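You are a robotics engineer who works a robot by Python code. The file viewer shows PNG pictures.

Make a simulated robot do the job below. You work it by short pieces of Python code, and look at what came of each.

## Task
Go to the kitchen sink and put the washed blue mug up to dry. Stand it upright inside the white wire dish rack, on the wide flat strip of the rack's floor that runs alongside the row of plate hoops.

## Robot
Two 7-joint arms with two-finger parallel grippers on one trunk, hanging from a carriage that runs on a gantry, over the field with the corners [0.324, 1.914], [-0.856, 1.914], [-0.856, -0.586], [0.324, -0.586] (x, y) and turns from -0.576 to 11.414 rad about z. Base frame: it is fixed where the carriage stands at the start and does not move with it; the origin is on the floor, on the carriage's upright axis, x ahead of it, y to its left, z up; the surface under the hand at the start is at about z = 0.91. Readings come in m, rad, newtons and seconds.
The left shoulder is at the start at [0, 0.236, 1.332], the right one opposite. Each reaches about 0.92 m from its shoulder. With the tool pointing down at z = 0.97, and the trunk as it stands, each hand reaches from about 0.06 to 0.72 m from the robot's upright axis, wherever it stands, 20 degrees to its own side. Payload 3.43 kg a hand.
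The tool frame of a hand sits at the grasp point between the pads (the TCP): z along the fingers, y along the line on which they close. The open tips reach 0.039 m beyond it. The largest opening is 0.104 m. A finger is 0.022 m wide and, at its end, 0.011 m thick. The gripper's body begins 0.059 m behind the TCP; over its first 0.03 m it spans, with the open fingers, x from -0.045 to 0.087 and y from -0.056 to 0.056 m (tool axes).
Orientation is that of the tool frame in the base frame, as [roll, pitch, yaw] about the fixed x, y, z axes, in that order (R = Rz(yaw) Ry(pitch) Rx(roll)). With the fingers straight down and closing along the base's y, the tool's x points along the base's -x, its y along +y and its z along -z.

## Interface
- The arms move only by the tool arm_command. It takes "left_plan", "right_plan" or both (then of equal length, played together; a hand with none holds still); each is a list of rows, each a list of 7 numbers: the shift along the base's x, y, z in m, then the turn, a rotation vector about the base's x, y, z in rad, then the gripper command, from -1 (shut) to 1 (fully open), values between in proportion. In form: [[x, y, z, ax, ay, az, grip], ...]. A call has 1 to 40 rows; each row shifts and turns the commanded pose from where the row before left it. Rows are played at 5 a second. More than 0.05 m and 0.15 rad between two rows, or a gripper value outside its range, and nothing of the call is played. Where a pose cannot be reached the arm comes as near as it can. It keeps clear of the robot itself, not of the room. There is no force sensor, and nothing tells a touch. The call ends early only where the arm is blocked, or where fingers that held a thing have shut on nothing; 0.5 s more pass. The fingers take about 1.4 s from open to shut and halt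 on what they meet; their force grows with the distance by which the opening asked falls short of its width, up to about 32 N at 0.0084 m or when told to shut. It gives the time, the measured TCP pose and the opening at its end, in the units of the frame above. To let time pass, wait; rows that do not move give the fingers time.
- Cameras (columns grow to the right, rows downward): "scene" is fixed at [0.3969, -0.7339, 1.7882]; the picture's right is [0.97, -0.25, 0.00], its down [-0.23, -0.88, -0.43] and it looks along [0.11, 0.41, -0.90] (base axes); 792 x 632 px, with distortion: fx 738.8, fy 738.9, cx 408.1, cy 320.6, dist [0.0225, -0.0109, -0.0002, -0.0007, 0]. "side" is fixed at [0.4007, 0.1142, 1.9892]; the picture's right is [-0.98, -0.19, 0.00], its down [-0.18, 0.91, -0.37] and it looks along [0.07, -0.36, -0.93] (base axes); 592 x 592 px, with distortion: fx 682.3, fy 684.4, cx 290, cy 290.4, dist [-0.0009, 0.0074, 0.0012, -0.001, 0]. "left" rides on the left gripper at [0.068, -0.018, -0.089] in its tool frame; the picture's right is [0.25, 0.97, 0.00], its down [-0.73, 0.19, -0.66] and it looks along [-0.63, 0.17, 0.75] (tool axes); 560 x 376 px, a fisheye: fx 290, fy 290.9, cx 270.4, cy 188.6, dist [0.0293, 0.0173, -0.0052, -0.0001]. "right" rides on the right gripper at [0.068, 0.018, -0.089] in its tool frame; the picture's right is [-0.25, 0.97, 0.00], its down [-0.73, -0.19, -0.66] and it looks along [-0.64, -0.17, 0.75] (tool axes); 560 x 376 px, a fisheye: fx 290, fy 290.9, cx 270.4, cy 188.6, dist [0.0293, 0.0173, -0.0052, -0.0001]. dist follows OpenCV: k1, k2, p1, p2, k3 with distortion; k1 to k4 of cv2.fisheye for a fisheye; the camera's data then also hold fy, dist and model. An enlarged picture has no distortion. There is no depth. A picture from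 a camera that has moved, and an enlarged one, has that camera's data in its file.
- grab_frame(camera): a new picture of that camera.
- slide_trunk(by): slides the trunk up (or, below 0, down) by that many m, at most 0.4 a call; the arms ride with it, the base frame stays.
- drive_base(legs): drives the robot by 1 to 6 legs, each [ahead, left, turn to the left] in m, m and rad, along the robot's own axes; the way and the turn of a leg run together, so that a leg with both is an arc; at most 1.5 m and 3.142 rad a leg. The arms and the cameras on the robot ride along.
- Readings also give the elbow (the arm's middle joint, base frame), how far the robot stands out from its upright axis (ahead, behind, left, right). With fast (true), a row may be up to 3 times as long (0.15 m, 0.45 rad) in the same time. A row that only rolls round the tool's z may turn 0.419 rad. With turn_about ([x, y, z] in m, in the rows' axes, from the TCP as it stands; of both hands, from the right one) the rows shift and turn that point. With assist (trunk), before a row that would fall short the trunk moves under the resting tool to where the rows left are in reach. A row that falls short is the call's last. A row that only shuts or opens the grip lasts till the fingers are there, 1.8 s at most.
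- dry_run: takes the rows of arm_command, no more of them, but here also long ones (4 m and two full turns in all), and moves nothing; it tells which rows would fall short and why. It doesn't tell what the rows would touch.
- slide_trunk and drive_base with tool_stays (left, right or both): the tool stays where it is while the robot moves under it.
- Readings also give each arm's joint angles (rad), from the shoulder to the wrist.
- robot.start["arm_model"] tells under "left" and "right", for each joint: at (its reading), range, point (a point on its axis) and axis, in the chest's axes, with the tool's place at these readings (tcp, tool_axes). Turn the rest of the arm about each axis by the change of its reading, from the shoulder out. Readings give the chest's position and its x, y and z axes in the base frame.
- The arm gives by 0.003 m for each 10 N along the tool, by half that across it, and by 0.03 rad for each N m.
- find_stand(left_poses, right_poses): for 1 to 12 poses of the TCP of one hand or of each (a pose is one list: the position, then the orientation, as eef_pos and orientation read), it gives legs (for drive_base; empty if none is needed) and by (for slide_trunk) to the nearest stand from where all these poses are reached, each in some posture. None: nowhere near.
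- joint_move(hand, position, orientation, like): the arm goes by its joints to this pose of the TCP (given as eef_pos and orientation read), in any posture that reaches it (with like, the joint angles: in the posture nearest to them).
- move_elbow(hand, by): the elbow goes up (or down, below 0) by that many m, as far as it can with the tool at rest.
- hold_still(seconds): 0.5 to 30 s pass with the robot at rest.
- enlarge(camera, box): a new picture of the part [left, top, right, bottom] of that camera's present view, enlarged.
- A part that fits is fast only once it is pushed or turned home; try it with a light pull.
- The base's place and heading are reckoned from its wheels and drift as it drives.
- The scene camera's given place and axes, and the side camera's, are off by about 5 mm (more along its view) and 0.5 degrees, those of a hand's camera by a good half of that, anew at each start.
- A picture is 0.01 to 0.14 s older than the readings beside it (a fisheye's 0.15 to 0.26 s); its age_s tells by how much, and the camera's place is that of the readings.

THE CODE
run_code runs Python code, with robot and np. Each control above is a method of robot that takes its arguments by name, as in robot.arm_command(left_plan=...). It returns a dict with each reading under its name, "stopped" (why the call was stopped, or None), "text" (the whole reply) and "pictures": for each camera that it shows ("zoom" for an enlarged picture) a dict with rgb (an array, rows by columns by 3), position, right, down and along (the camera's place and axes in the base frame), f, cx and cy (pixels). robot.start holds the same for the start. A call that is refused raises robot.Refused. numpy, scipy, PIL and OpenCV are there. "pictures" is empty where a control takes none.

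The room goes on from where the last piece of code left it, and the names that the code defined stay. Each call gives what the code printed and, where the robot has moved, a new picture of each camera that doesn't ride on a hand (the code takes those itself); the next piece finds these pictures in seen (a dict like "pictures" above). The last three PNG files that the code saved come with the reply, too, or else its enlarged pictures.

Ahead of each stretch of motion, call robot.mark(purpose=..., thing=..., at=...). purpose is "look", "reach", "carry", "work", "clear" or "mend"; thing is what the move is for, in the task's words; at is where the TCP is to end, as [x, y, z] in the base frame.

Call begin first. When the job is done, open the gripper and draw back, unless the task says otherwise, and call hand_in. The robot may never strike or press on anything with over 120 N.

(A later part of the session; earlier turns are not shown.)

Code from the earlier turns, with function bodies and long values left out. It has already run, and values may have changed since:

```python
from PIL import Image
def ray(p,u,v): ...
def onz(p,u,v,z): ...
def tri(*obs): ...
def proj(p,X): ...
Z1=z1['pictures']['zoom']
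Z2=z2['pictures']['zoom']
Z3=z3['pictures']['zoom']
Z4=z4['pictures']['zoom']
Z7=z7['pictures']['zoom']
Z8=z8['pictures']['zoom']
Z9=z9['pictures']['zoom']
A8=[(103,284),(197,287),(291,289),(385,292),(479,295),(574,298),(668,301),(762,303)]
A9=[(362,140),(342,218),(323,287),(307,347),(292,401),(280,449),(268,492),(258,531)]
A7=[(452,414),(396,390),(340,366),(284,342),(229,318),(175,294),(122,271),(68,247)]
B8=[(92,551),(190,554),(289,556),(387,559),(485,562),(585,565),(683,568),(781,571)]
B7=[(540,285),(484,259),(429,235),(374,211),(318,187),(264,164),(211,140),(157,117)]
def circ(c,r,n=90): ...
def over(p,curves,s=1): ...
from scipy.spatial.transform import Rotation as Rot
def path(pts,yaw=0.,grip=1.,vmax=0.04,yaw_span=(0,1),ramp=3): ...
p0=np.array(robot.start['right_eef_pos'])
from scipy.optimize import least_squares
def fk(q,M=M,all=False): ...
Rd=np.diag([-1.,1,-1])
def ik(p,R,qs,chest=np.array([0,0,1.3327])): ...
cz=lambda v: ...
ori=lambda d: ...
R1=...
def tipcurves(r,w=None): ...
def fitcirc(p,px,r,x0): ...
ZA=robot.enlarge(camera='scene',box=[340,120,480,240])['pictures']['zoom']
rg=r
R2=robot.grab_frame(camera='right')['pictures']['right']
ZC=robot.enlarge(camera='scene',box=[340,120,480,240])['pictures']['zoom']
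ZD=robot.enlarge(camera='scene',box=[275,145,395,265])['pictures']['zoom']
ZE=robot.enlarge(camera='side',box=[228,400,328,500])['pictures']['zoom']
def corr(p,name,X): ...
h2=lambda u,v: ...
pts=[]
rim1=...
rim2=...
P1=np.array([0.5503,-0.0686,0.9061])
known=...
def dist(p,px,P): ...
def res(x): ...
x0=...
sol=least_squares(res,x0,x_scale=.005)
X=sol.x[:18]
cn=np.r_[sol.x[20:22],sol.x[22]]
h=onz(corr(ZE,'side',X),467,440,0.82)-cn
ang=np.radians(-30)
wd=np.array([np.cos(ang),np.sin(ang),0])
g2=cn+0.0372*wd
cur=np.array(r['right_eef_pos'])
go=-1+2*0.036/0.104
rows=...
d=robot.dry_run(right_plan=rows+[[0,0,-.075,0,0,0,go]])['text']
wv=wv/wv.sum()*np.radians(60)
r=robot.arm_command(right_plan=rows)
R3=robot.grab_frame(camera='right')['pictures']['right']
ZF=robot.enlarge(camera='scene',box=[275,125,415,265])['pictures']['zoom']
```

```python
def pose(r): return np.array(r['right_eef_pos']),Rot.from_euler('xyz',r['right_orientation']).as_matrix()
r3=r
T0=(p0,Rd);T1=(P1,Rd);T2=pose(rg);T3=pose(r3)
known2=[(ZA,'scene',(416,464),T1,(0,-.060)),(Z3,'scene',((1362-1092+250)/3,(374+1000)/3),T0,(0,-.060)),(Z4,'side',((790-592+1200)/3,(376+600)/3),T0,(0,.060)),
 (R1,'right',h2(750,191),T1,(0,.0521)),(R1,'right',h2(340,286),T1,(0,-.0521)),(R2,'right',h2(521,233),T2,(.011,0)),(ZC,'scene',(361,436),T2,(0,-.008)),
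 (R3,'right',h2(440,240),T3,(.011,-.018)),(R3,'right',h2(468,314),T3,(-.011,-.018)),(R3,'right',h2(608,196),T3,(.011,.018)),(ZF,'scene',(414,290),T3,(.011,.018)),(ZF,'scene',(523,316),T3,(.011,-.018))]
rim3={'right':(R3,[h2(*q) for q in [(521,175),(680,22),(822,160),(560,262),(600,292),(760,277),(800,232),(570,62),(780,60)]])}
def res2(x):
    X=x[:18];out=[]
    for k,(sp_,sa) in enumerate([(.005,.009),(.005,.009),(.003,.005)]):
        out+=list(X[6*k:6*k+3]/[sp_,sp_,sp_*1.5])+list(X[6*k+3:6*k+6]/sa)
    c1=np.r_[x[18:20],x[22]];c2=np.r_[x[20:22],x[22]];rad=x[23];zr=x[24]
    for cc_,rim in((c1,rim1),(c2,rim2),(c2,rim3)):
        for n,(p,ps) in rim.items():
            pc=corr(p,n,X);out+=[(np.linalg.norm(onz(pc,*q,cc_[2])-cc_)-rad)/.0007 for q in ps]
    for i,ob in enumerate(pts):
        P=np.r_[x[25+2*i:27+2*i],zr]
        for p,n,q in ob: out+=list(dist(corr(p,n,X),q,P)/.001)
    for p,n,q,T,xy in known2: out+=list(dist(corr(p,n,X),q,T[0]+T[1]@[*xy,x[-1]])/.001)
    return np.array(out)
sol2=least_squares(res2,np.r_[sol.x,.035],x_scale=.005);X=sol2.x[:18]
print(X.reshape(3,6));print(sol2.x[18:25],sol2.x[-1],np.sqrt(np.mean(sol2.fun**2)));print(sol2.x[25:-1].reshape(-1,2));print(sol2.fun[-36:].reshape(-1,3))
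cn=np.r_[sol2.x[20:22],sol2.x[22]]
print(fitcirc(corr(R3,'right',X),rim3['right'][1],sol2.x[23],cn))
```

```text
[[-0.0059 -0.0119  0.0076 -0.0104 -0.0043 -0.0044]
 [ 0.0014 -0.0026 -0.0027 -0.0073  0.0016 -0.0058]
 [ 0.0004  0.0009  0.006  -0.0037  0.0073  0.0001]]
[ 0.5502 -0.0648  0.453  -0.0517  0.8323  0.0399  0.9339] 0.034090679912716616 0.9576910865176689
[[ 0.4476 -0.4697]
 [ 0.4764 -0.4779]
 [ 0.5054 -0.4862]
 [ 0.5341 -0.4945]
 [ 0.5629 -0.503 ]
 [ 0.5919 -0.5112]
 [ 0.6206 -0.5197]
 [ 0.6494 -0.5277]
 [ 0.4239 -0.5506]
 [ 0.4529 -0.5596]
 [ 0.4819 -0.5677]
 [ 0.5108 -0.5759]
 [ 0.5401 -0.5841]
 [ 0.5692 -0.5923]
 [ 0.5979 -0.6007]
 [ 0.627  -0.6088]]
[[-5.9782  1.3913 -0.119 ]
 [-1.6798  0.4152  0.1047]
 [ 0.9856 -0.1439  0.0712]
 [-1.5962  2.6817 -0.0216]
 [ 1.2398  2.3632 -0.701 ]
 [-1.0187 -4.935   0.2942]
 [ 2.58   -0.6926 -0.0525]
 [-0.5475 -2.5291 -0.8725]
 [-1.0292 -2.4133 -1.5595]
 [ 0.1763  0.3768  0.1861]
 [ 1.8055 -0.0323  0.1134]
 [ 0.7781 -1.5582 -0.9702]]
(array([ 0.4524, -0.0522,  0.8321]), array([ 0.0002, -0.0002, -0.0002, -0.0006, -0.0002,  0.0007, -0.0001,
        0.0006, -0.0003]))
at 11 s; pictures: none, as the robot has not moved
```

```python
cn=np.array([0.4527,-0.0515,0.832])
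g2=cn+0.037*wd;g2[2]=0.811
cur=np.array(r['right_eef_pos'])
rows,Q=path([cur,[g2[0],g2[1],0.86],g2],grip=go,vmax=.022,ramp=2)
rows+=[[0,0,0,0,0,0,-1]]
robot.mark(purpose='mend',thing='blue mug',at=g2.tolist())
r=robot.arm_command(right_plan=rows);print(r['text']);rg2=r
R4=robot.grab_frame(camera='right')['pictures']['right']
Image.fromarray(over(corr(R4,'right',X),[circ(cn,.0397)],2)).save('a.png')
ZG=robot.enlarge(camera='scene',box=[275,125,415,265])['pictures']['zoom']
Image.fromarray(over(corr(ZG,'scene',X),[circ(cn,.0397),circ(cn-[0,0,.091],.0375)])).save('b.png')
```

```text
t: 13.3
left_eef_pos: [0.618, 0.4083, 1.1151]
left_orientation: [-3.141, 0.001, 3.141]
left_gripper_width: 0.104
left_joint angles: [0.272, 0.897, 0.201, 0.937, 1.936, 2.765, 1.663]
left_elbow: [0.28, 0.3149, 1.1967]
right_eef_pos: [0.4848, -0.0697, 0.812]
right_orientation: [3.139, 0.003, -2.097]
right_gripper_width: 0.006
right_joint angles: [-0.326, 0.024, 0.675, 0.843, 2.55, 1.871, 1.829]
right_elbow: [0.1312, -0.1941, 1.0772]
right joints allow a turn about the tool's z of: [1.222, -4.887]
trunk travel left (down, up): [-0.425, 0.215]
robot x, y, heading: [-0.0021, -0.0021, -0.001]
stands out: [0.669, 0.094, 0.475, 0.326]
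chest position: [0.0009, -0.0006, 1.3356]
chest axes: [[1.0, 0.0, 0.0001], [0.0, 1.0, 0.0001], [-0.0001, -0.0001, 1.0]]
at 13 s; pictures: scene, side, a.png, b.png
```

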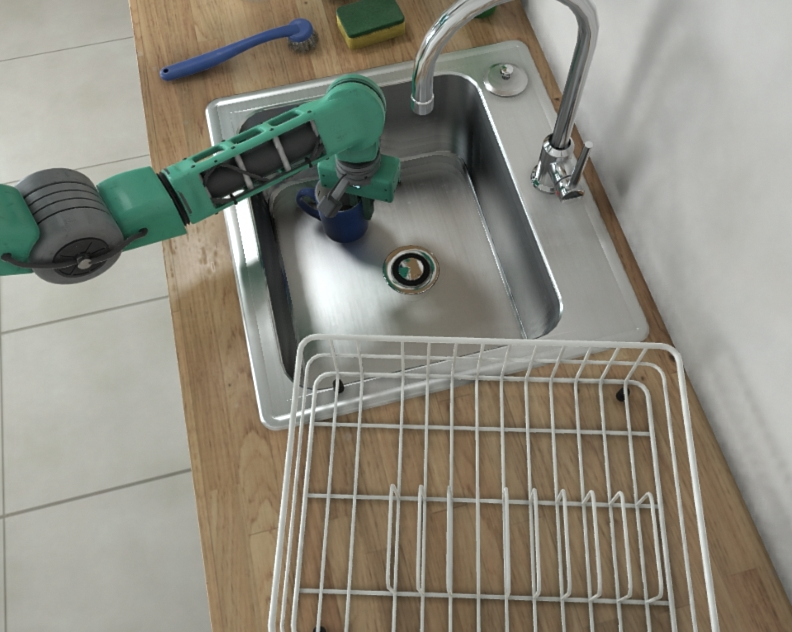

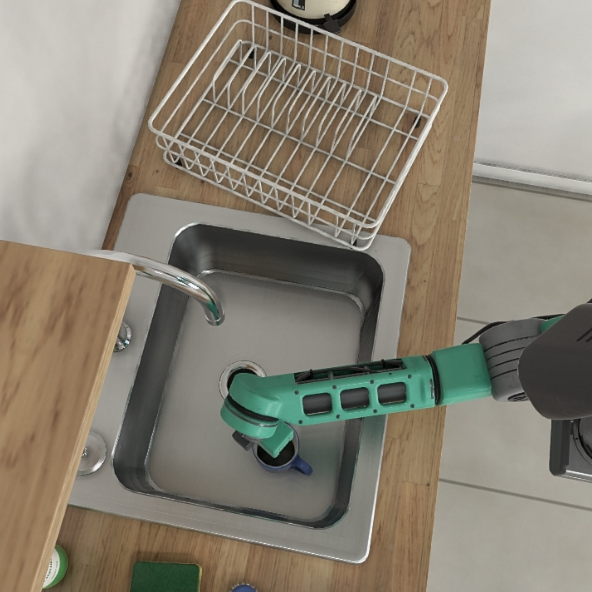

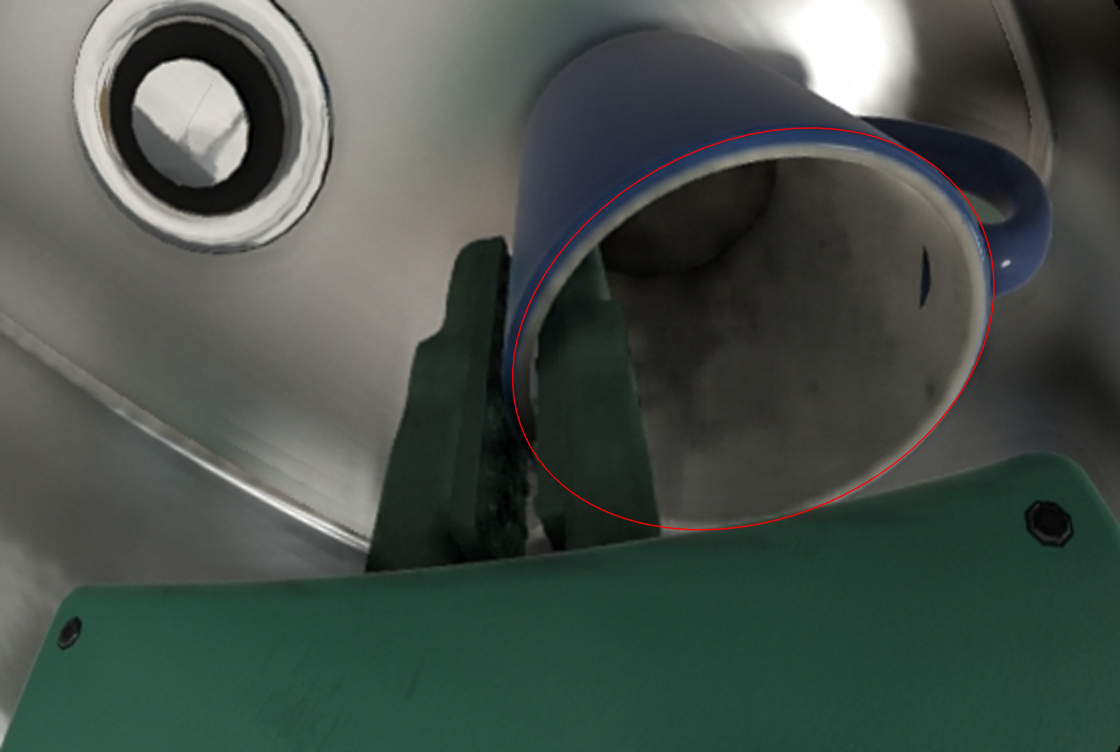

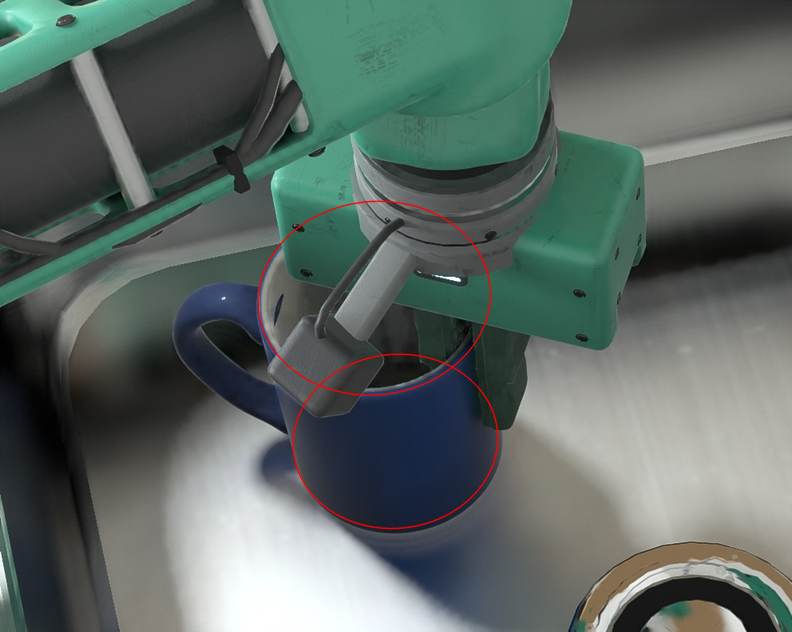

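```python
Bc=np.array([0.5105,-0.576]);u=np.array([np.cos(np.radians(-16.1)),np.sin(np.radians(-16.1))]);nrm=np.array([-u[1],u[0]])
mt=Bc+0.077*nrm
tp=np.r_[mt+0.037*u,1.007];print(mt,tp)
robot.mark(purpose='carry',thing='blue mug',at=tp.tolist())
cur=np.array(r['right_eef_pos'])
rows,Q=path([cur,cur+[-.001,-.001,.025],cur+[-.005,-.006,.055]],grip=-1,vmax=.02,ramp=2)
r=robot.arm_command(right_plan=rows);print(r['text'])
R5=robot.grab_frame(camera='right')['pictures']['right']
cl=cn+np.array(r['right_eef_pos'])-rg2['right_eef_pos']
Image.fromarray(over(corr(R5,'right',X),[circ(cl,.0397)],2)).save('a.png')
ZH=robot.enlarge(camera='scene',box=[270,105,410,245])['pictures']['zoom']
Image.fromarray(over(corr(ZH,'scene',X),[circ(cl,.0397),circ(cl-[0,0,.091],.0375)])).save('b.png')
```

```text
[ 0.5319 -0.502 ] [ 0.5674 -0.5123  1.007 ]
t: 14.8
left_eef_pos: [0.6178, 0.4082, 1.115]
left_orientation: [-3.141, 0.0, 3.141]
left_gripper_width: 0.104
left_joint angles: [0.272, 0.897, 0.201, 0.937, 1.936, 2.765, 1.663]
left_elbow: [0.2761, 0.3131, 1.1931]
right_eef_pos: [0.4788, -0.0758, 0.8662]
right_orientation: [-3.139, 0.003, -2.099]
right_gripper_width: 0.006
right_joint angles: [-0.321, -0.063, 0.805, 0.932, 2.449, 2.054, 1.726]
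right_elbow: [0.1168, -0.1944, 1.0806]
right joints allow a turn about the tool's z of: [1.222, -4.887]
trunk travel left (down, up): [-0.425, 0.215]
robot x, y, heading: [-0.0021, -0.0021, -0.001]
stands out: [0.669, 0.096, 0.475, 0.325]
chest position: [0.0007, -0.0007, 1.3355]
chest axes: [[1.0, 0.0, -0.0002], [0.0, 1.0, 0.0], [0.0002, 0.0, 1.0]]
at 15 s; pictures: scene, side, a.png, b.png
```

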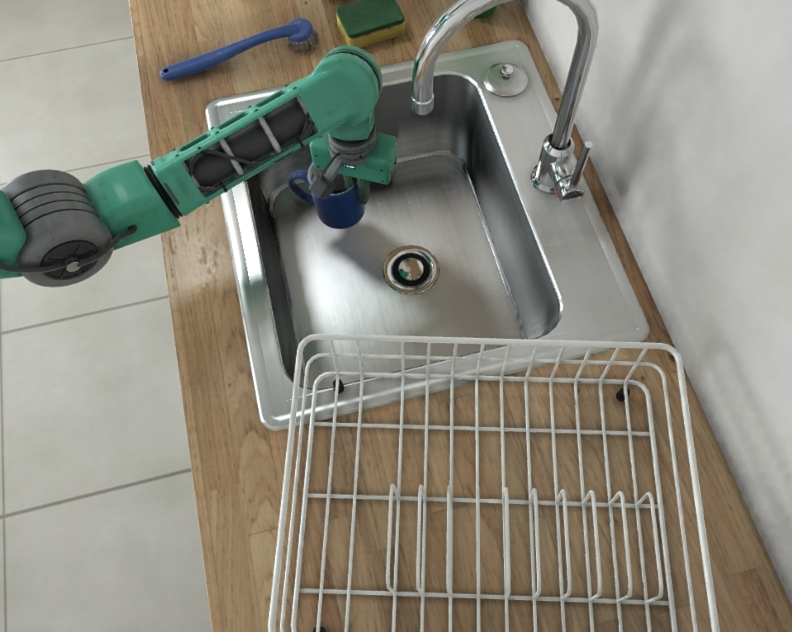

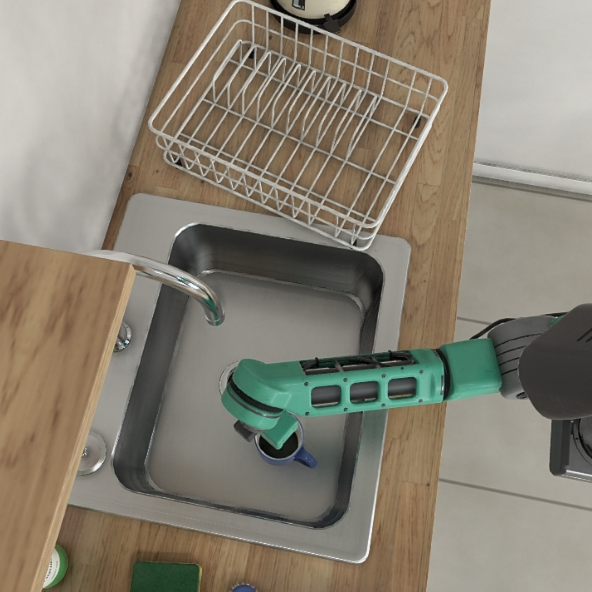

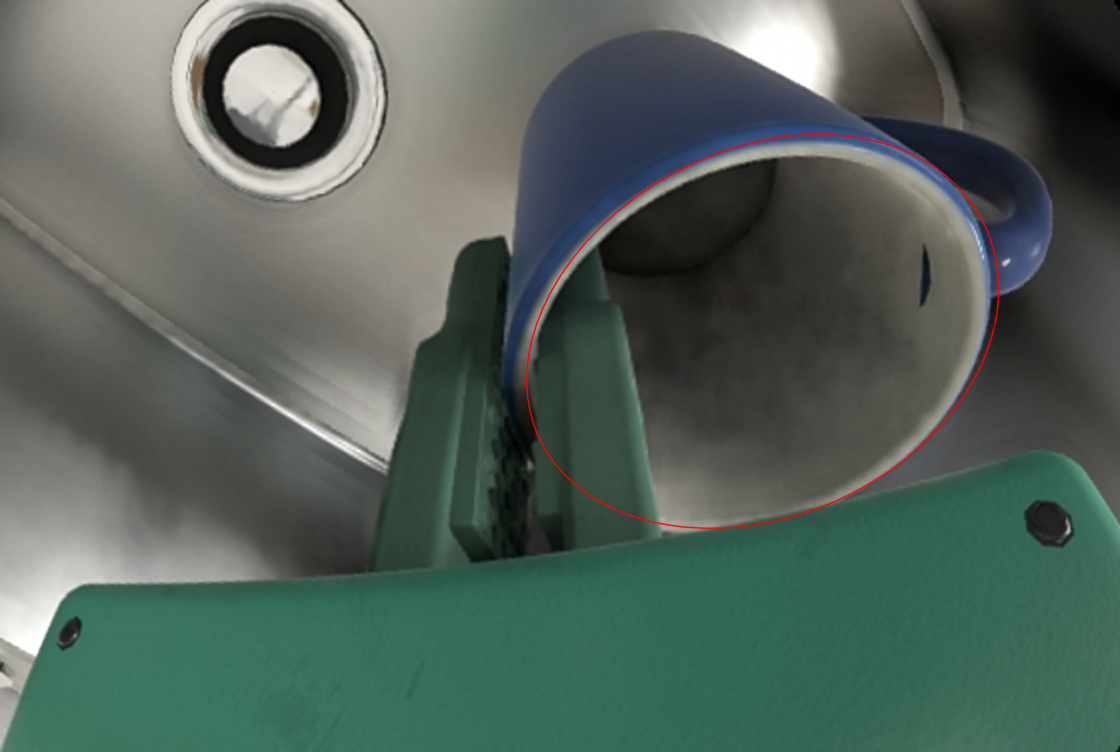

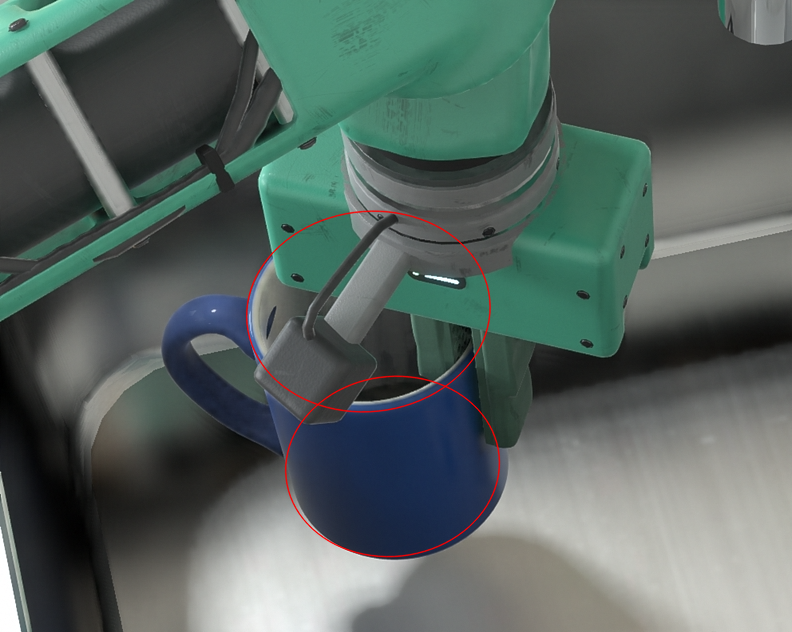

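```python
cur=np.array(r['right_eef_pos'])
tp=np.r_[mt+0.0355*u,1.007]
rows,Q=path([cur,[0.457,-0.115,0.975],[0.447,-0.19,1.055],[0.480,-0.275,1.112],[0.513,-0.355,1.141],[0.545,-0.45,1.142],[tp[0]-.003,tp[1]+.005,1.112],[tp[0],tp[1],1.075],[tp[0],tp[1],1.033]],np.radians(14),grip=-1,vmax=.03,ramp=3)
print(len(rows),np.linalg.norm(Q[:,:2]-[.552,-.159],axis=1).min())
d=robot.dry_run(right_plan=rows)['text'];print(d)
if d.startswith('every'):
    robot.mark(purpose='carry',thing='blue mug',at=tp.tolist())
    r=robot.arm_command(right_plan=rows);print(r['text'])
    R6=robot.grab_frame(camera='right')['pictures']['right']
    Image.fromarray(over(corr(R6,'right',X),[circ([*mt,.936],.0375)],2)).save('a.png')
    ZI=robot.enlarge(camera='scene',box=[370,320,590,520])['pictures']['zoom']
    Image.fromarray(over(corr(ZI,'scene',X),[circ([*mt,.936],.0375)])).save('b.png')
    ZJ=robot.enlarge(camera='side',box=[220,90,350,220])['pictures']['zoom']
    Image.fromarray(over(corr(ZJ,'side',X),[circ([*mt,.936],.0375)])).save('c.png')
```

```text
26 0.10208038288985283
every row is in reach
t: 20.3
left_eef_pos: [0.6177, 0.4085, 1.115]
left_orientation: [-3.141, 0.0, 3.141]
left_gripper_width: 0.104
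left_joint angles: [0.272, 0.925, 0.14, 0.981, 1.904, 2.8, 1.632]
left_elbow: [0.2775, 0.3132, 1.1933]
right_eef_pos: [0.5674, -0.5114, 1.0326]
right_orientation: [3.14, 0.003, -1.853]
right_gripper_width: 0.006
right_joint angles: [0.454, 0.588, 0.785, 0.415, 2.339, 2.244, 0.595]
right_elbow: [0.2306, -0.3468, 1.2044]
right joints allow a turn about the tool's z of: [2.618, -3.665]
trunk travel left (down, up): [-0.425, 0.215]
robot x, y, heading: [-0.0021, -0.0021, -0.001]
stands out: [0.667, 0.098, 0.475, 0.6]
chest position: [-0.0006, 0.0001, 1.3341]
chest axes: [[1.0, 0.0, -0.0002], [0.0, 1.0, 0.0002], [0.0002, -0.0002, 1.0]]
at 20 s; pictures: scene, side, a.png, b.png, c.png
```

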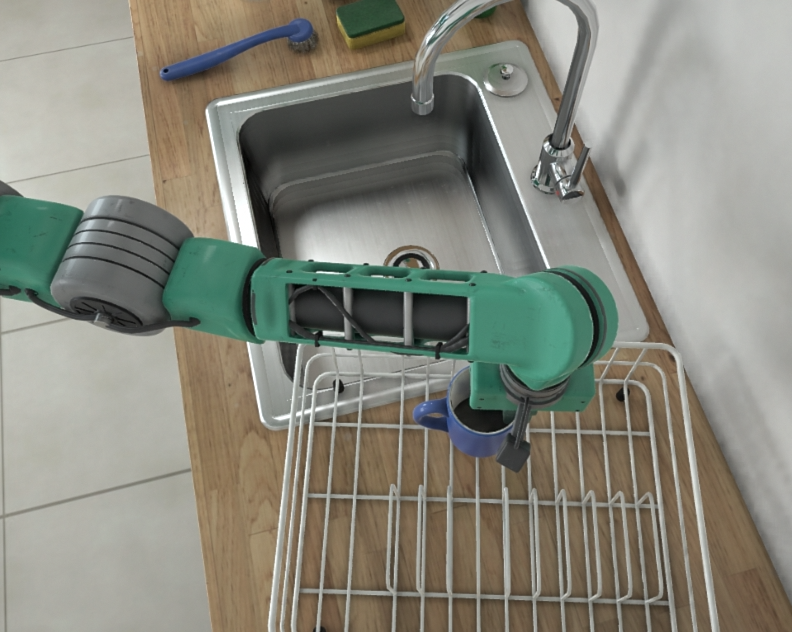

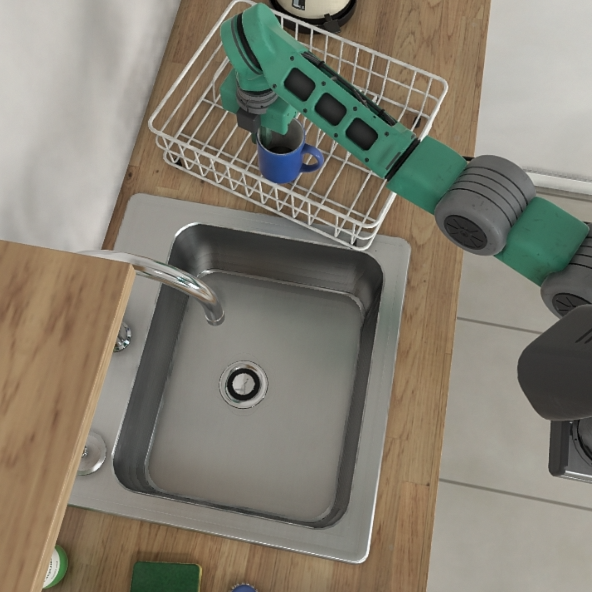

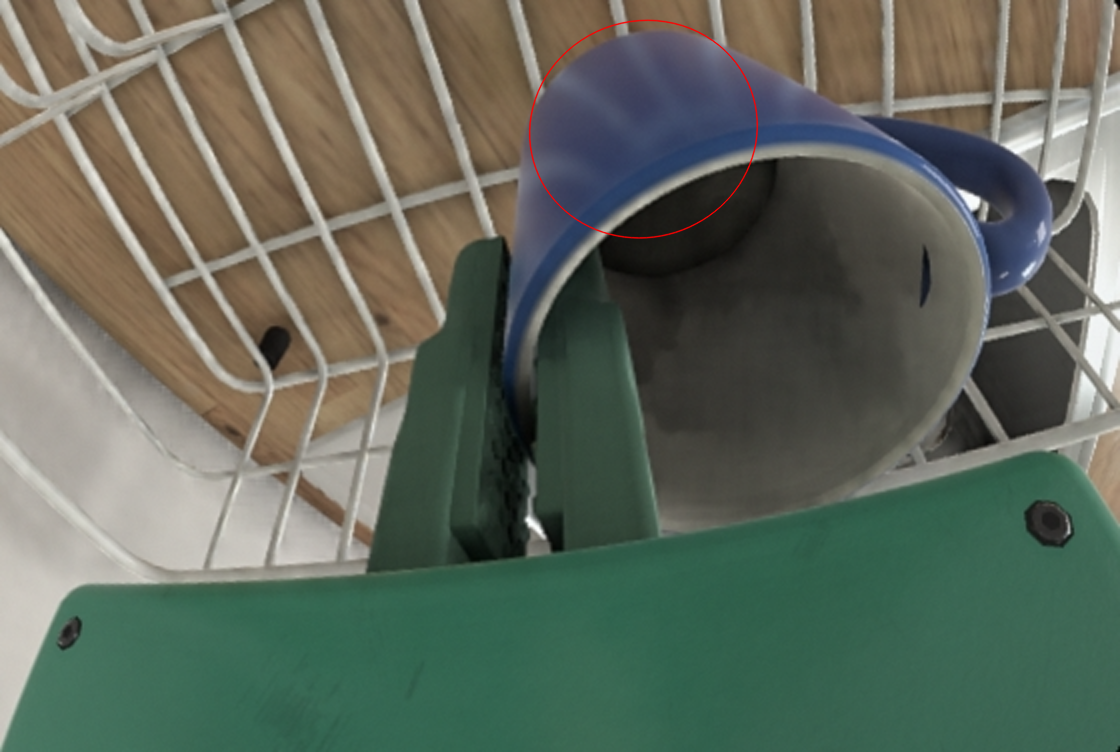

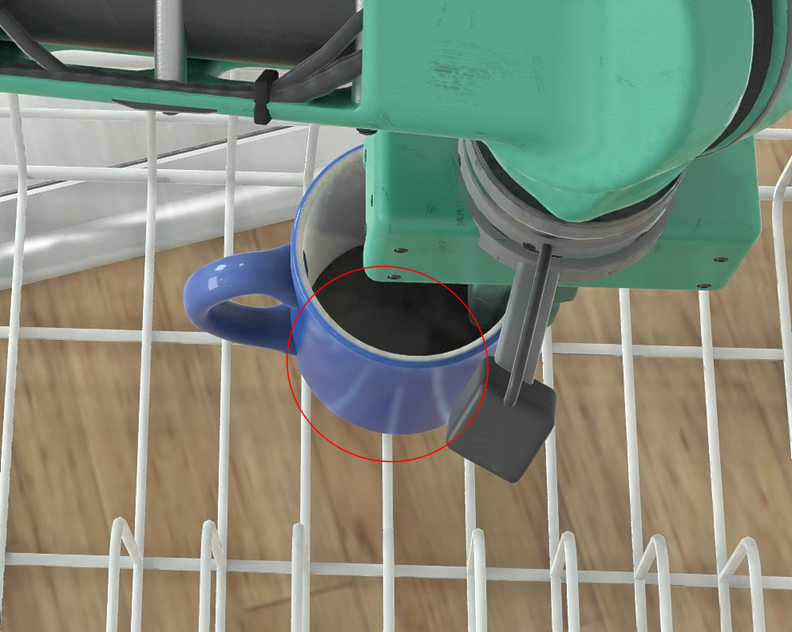

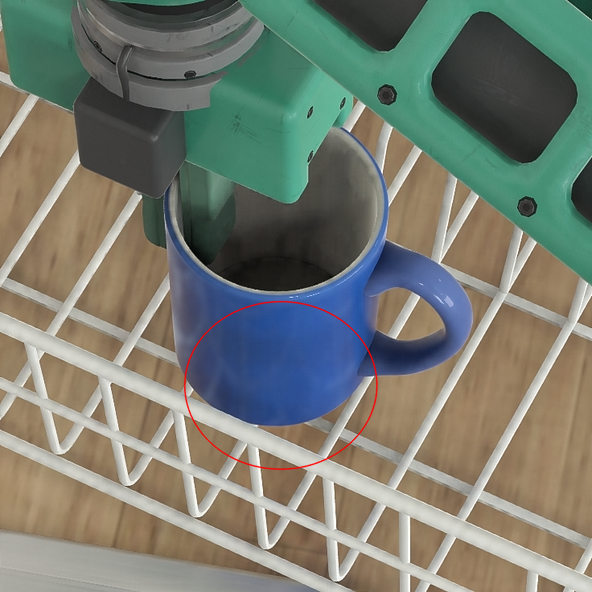

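```python
ZIc,ZJc=corr(ZI,'scene',X),corr(ZJ,'side',X)
ob=[(ZIc,[(395,434),(350,424),(320,402),(430,429),(303,375)]),(ZJc,[(275,425),(320,415),(350,393),(230,416)])]
def fitc(ob,rad,x0):
    s=least_squares(lambda c:[np.linalg.norm(onz(p,*q,c[2])-c)-rad for p,ps in ob for q in ps],x0);return s.x,np.abs(s.fun).max()
print('bottom',fitc(ob,.0372,[*mt,.96]))
ob2=[(ZIc,[(291,250),(410,367),(330,335),(470,352),(320,178)]),(ZJc,[(275,302),(389,205),(164,205),(200,275),(355,272),(355,138)])]
print('rim',fitc(ob2,.0398,[*mt,1.05]))
Z8c,Z7c=corr(Z8,'scene',X),corr(Z7,'side',X)
for i in (2,3,4): print(tri((Z8c,*B8[i]),(Z7c,*B7[i])),tri((Z8c,*A8[i]),(Z7c,*A7[i])))
print(tri((ZIc,628,351),(ZJc,57,313)),tri((ZIc,228,338),(ZJc,407,460)),tri((ZIc,146,336),(ZJc,477,492)))
```

```text
bottom (array([ 0.5328, -0.5013,  0.9699]), np.float64(0.0009180120650645815))
rim (array([ 0.5315, -0.4998,  1.0617]), np.float64(0.001507841034964874))
(array([ 0.4818, -0.5676,  0.9344]), [0.00014897594564463335, 0.00014897594564445372]) (array([ 0.5077, -0.4866,  0.9354]), [0.0025158675398108316, 0.002515867539810909])
(array([ 0.5107, -0.5758,  0.9344]), [0.0001103038279049139, 0.00011030382790490794]) (array([ 0.5367, -0.4947,  0.9346]), [0.002533453040815535, 0.0025334530408156757])
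(array([ 0.54  , -0.5841,  0.9343]), [0.00029300878024574506, 0.00029300878024571036]) (array([ 0.5655, -0.5028,  0.9339]), [0.002439119760150038, 0.002439119760150017])
(array([ 0.6238, -0.5189,  0.9308]), [0.0017878542484164558, 0.0017878542484164484]) (array([ 0.477 , -0.4785,  0.9359]), [0.00027924473886513525, 0.0002792447388649871]) (array([ 0.4477, -0.4702,  0.9357]), [0.0006136878100015401, 0.0006136878100014431])
at 20 s; pictures: none, as the robot has not moved
```

```python
tp[2]=1.001
robot.mark(purpose='carry',thing='blue mug',at=tp.tolist())
rows=[[-.0005,0,-.007,0,0,0,-1],[-.0005,0,-.010,0,0,0,-1],[0,0,-.007,0,0,0,-1],[0,0,-.004,0,0,0,-1],[0,0,-.002,0,0,0,-1],[0,0,-.0015,0,0,0,-1]]
r=robot.arm_command(right_plan=rows);print({k:r[k] for k in ('stopped','right_eef_pos','right_orientation','right_gripper_width')})
R7=robot.grab_frame(camera='right')['pictures']['right']
Image.fromarray(over(corr(R7,'right',X),[],2)).save('a.png')
ZK=robot.enlarge(camera='scene',box=[410,370,545,478])['pictures']['zoom']
Image.fromarray(ZK['rgb']).save('b.png')
ZL=robot.enlarge(camera='side',box=[220,90,350,220])['pictures']['zoom']
Image.fromarray(ZL['rgb']).save('c.png')
```

```text
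{'stopped': None, 'right_eef_pos': [0.5662, -0.5117, 1.0072], 'right_orientation': [3.128, 0.005, -1.856], 'right_gripper_width': 0.006}
at 22 s; pictures: scene, side, a.png, b.png, c.png
```

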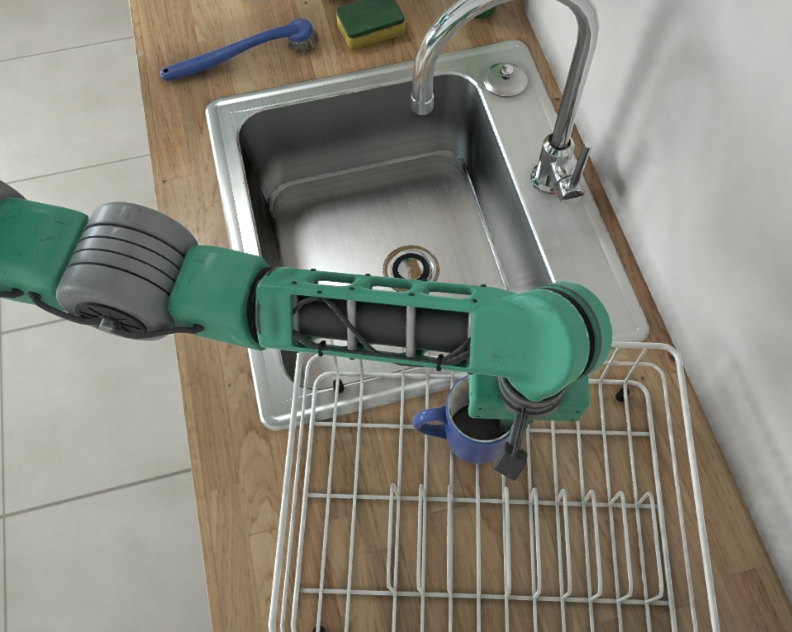

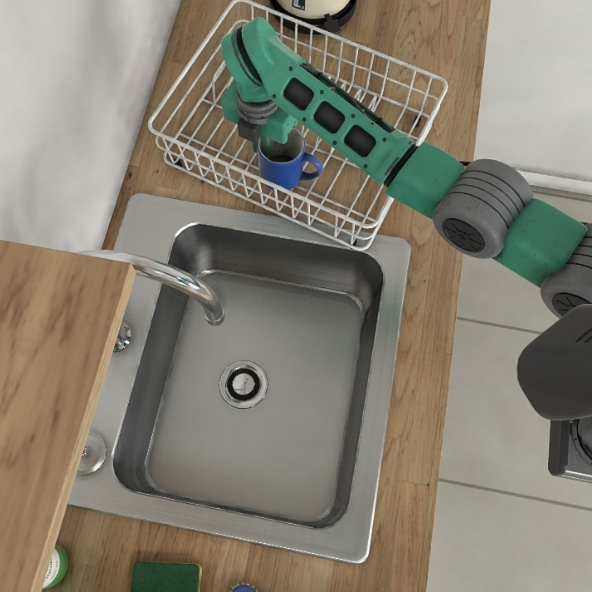

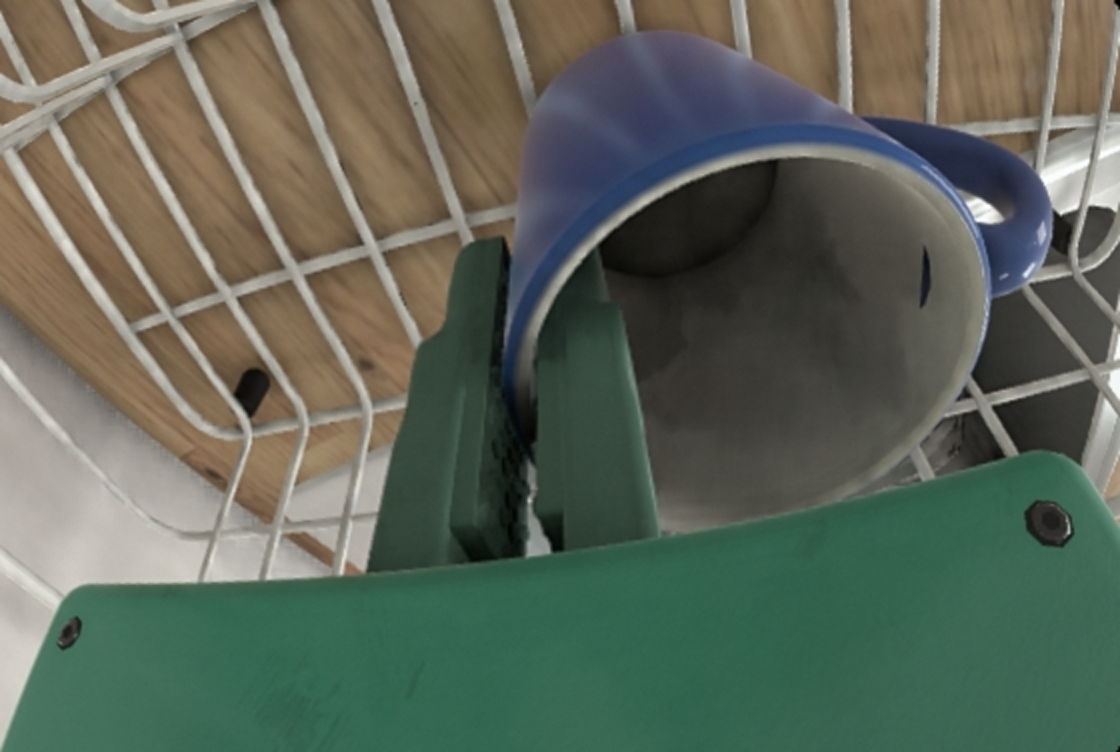

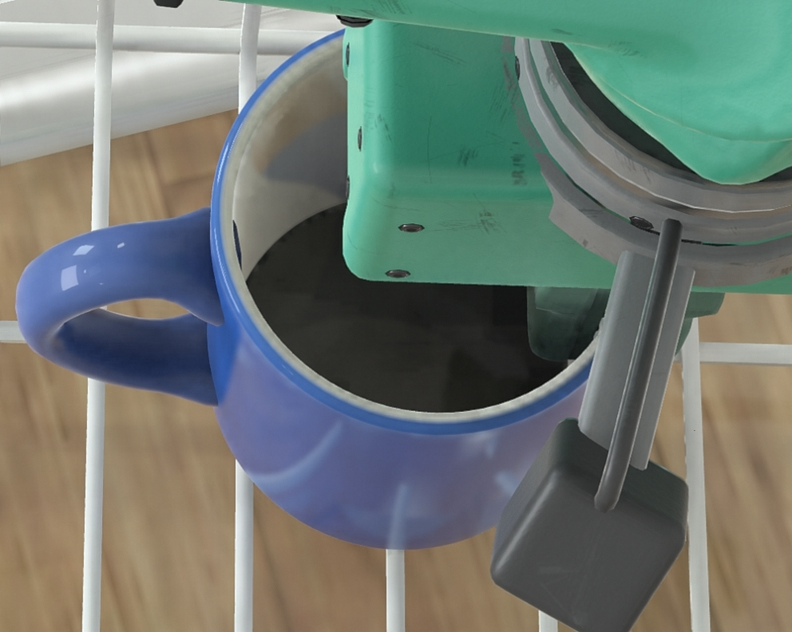

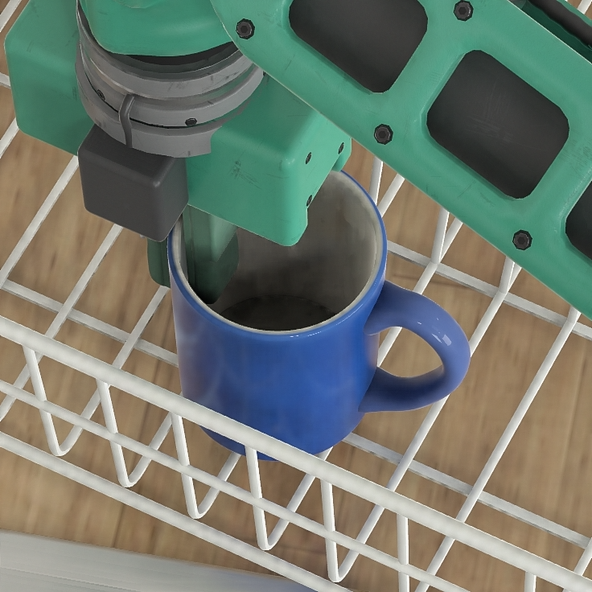

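```python
cur=np.array(r['right_eef_pos']);end=np.array([0.50,-0.53,1.17])
rows,Q=path([cur,cur+[0,0,.05],cur+[0,0,.095],[0.55,-0.516,1.145],end],grip=go,vmax=.03,ramp=2)
d=robot.dry_run(right_plan=rows)['text'];print(d)
robot.mark(purpose='clear',thing='blue mug',at=end.tolist())
r=robot.arm_command(right_plan=[[0,0,0,0,0,0,go]]+rows);print(r['text'])
R8=robot.grab_frame(camera='right')['pictures']['right']
Image.fromarray(over(R8,[],2)).save('a.png')
ZM=robot.enlarge(camera='scene',box=[370,320,590,520])['pictures']['zoom']
Image.fromarray(ZM['rgb']).save('b.png')
ZN=robot.enlarge(camera='side',box=[220,90,350,220])['pictures']['zoom']
Image.fromarray(over(corr(ZN,'side',X),[circ([*mt,.942],.0372),circ([*mt,1.034],.0398)])).save('c.png')
```

```text
every row is in reach
t: 24.9
left_eef_pos: [0.6179, 0.4082, 1.1151]
left_orientation: [-3.141, 0.001, 3.141]
left_gripper_width: 0.104
left_joint angles: [0.272, 0.925, 0.14, 0.979, 1.904, 2.8, 1.632]
left_elbow: [0.2775, 0.3132, 1.1933]
right_eef_pos: [0.4996, -0.5317, 1.1661]
right_orientation: [-3.14, 0.003, -1.846]
right_gripper_width: 0.036
right_joint angles: [0.536, 0.45, 1.311, 0.248, 2.018, 2.676, 0.185]
right_elbow: [0.1918, -0.3467, 1.257]
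right joints allow a turn about the tool's z of: [2.967, -3.316]
trunk travel left (down, up): [-0.425, 0.215]
robot x, y, heading: [-0.0021, -0.0021, -0.001]
stands out: [0.668, 0.097, 0.475, 0.619]
chest position: [-0.0004, -0.0001, 1.3341]
chest axes: [[1.0, 0.0, -0.0001], [0.0, 1.0, 0.0], [0.0001, 0.0, 1.0]]
at 25 s; pictures: scene, side, a.png, b.png, c.png
```

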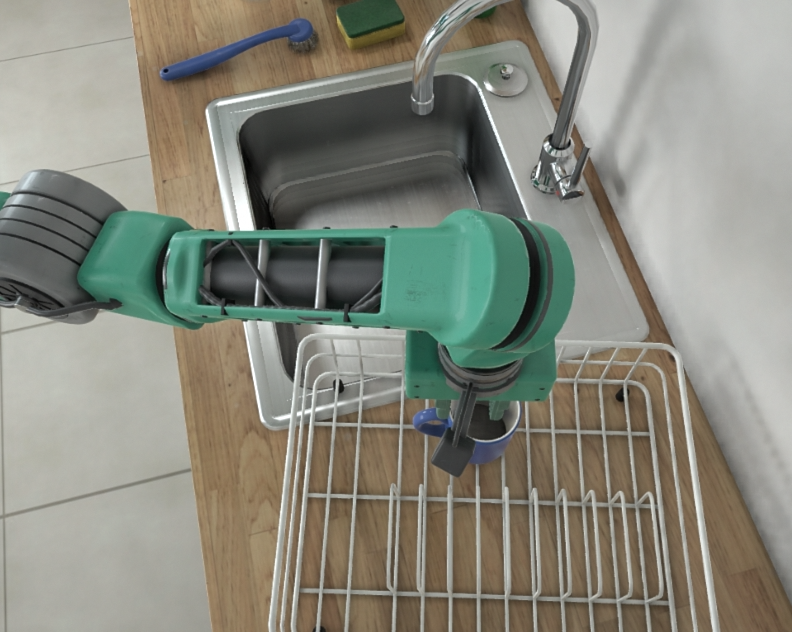

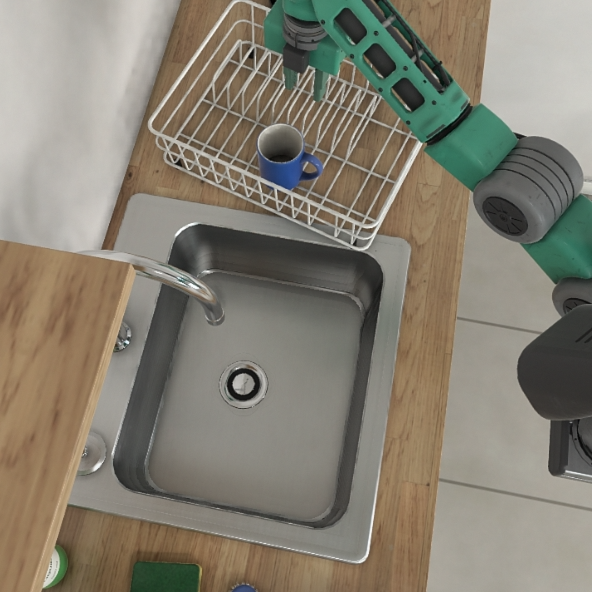

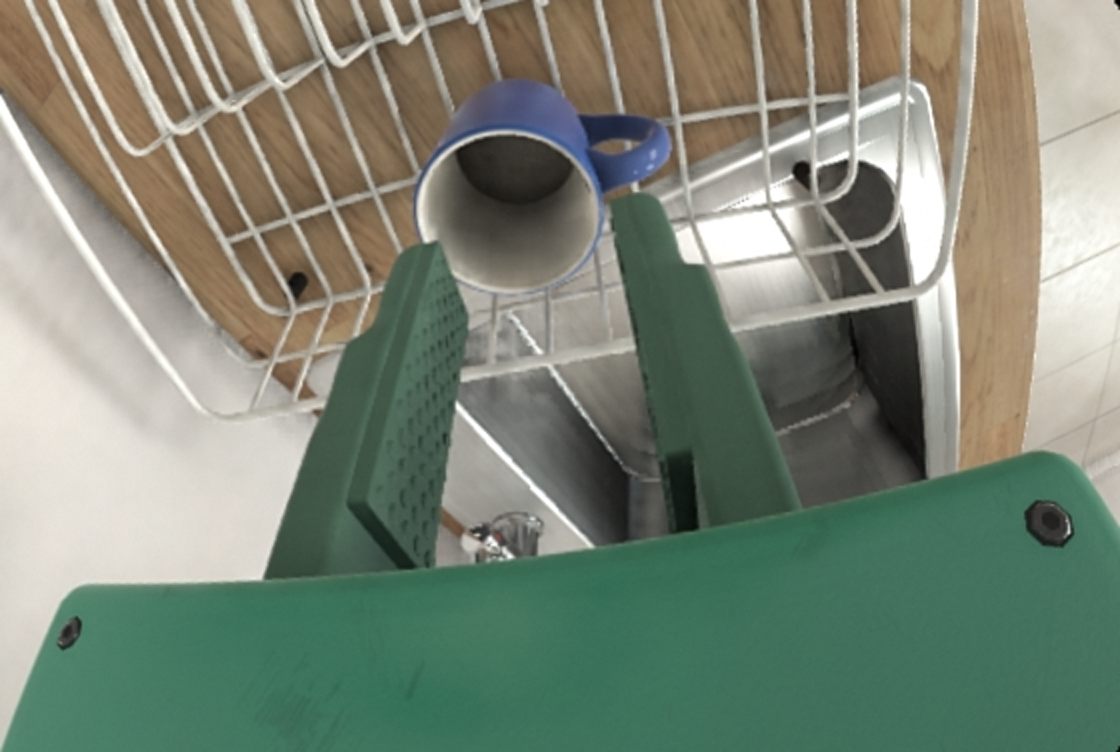

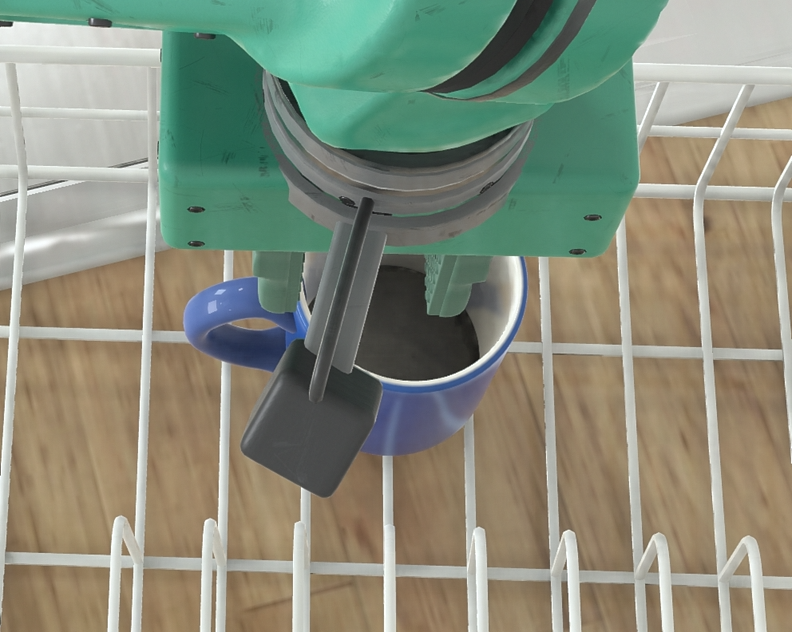

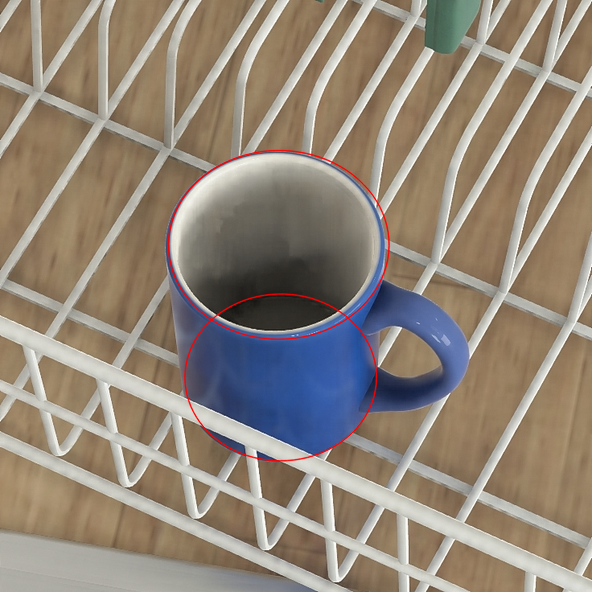

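Request:
hand_in()

```text
Handed in.
```

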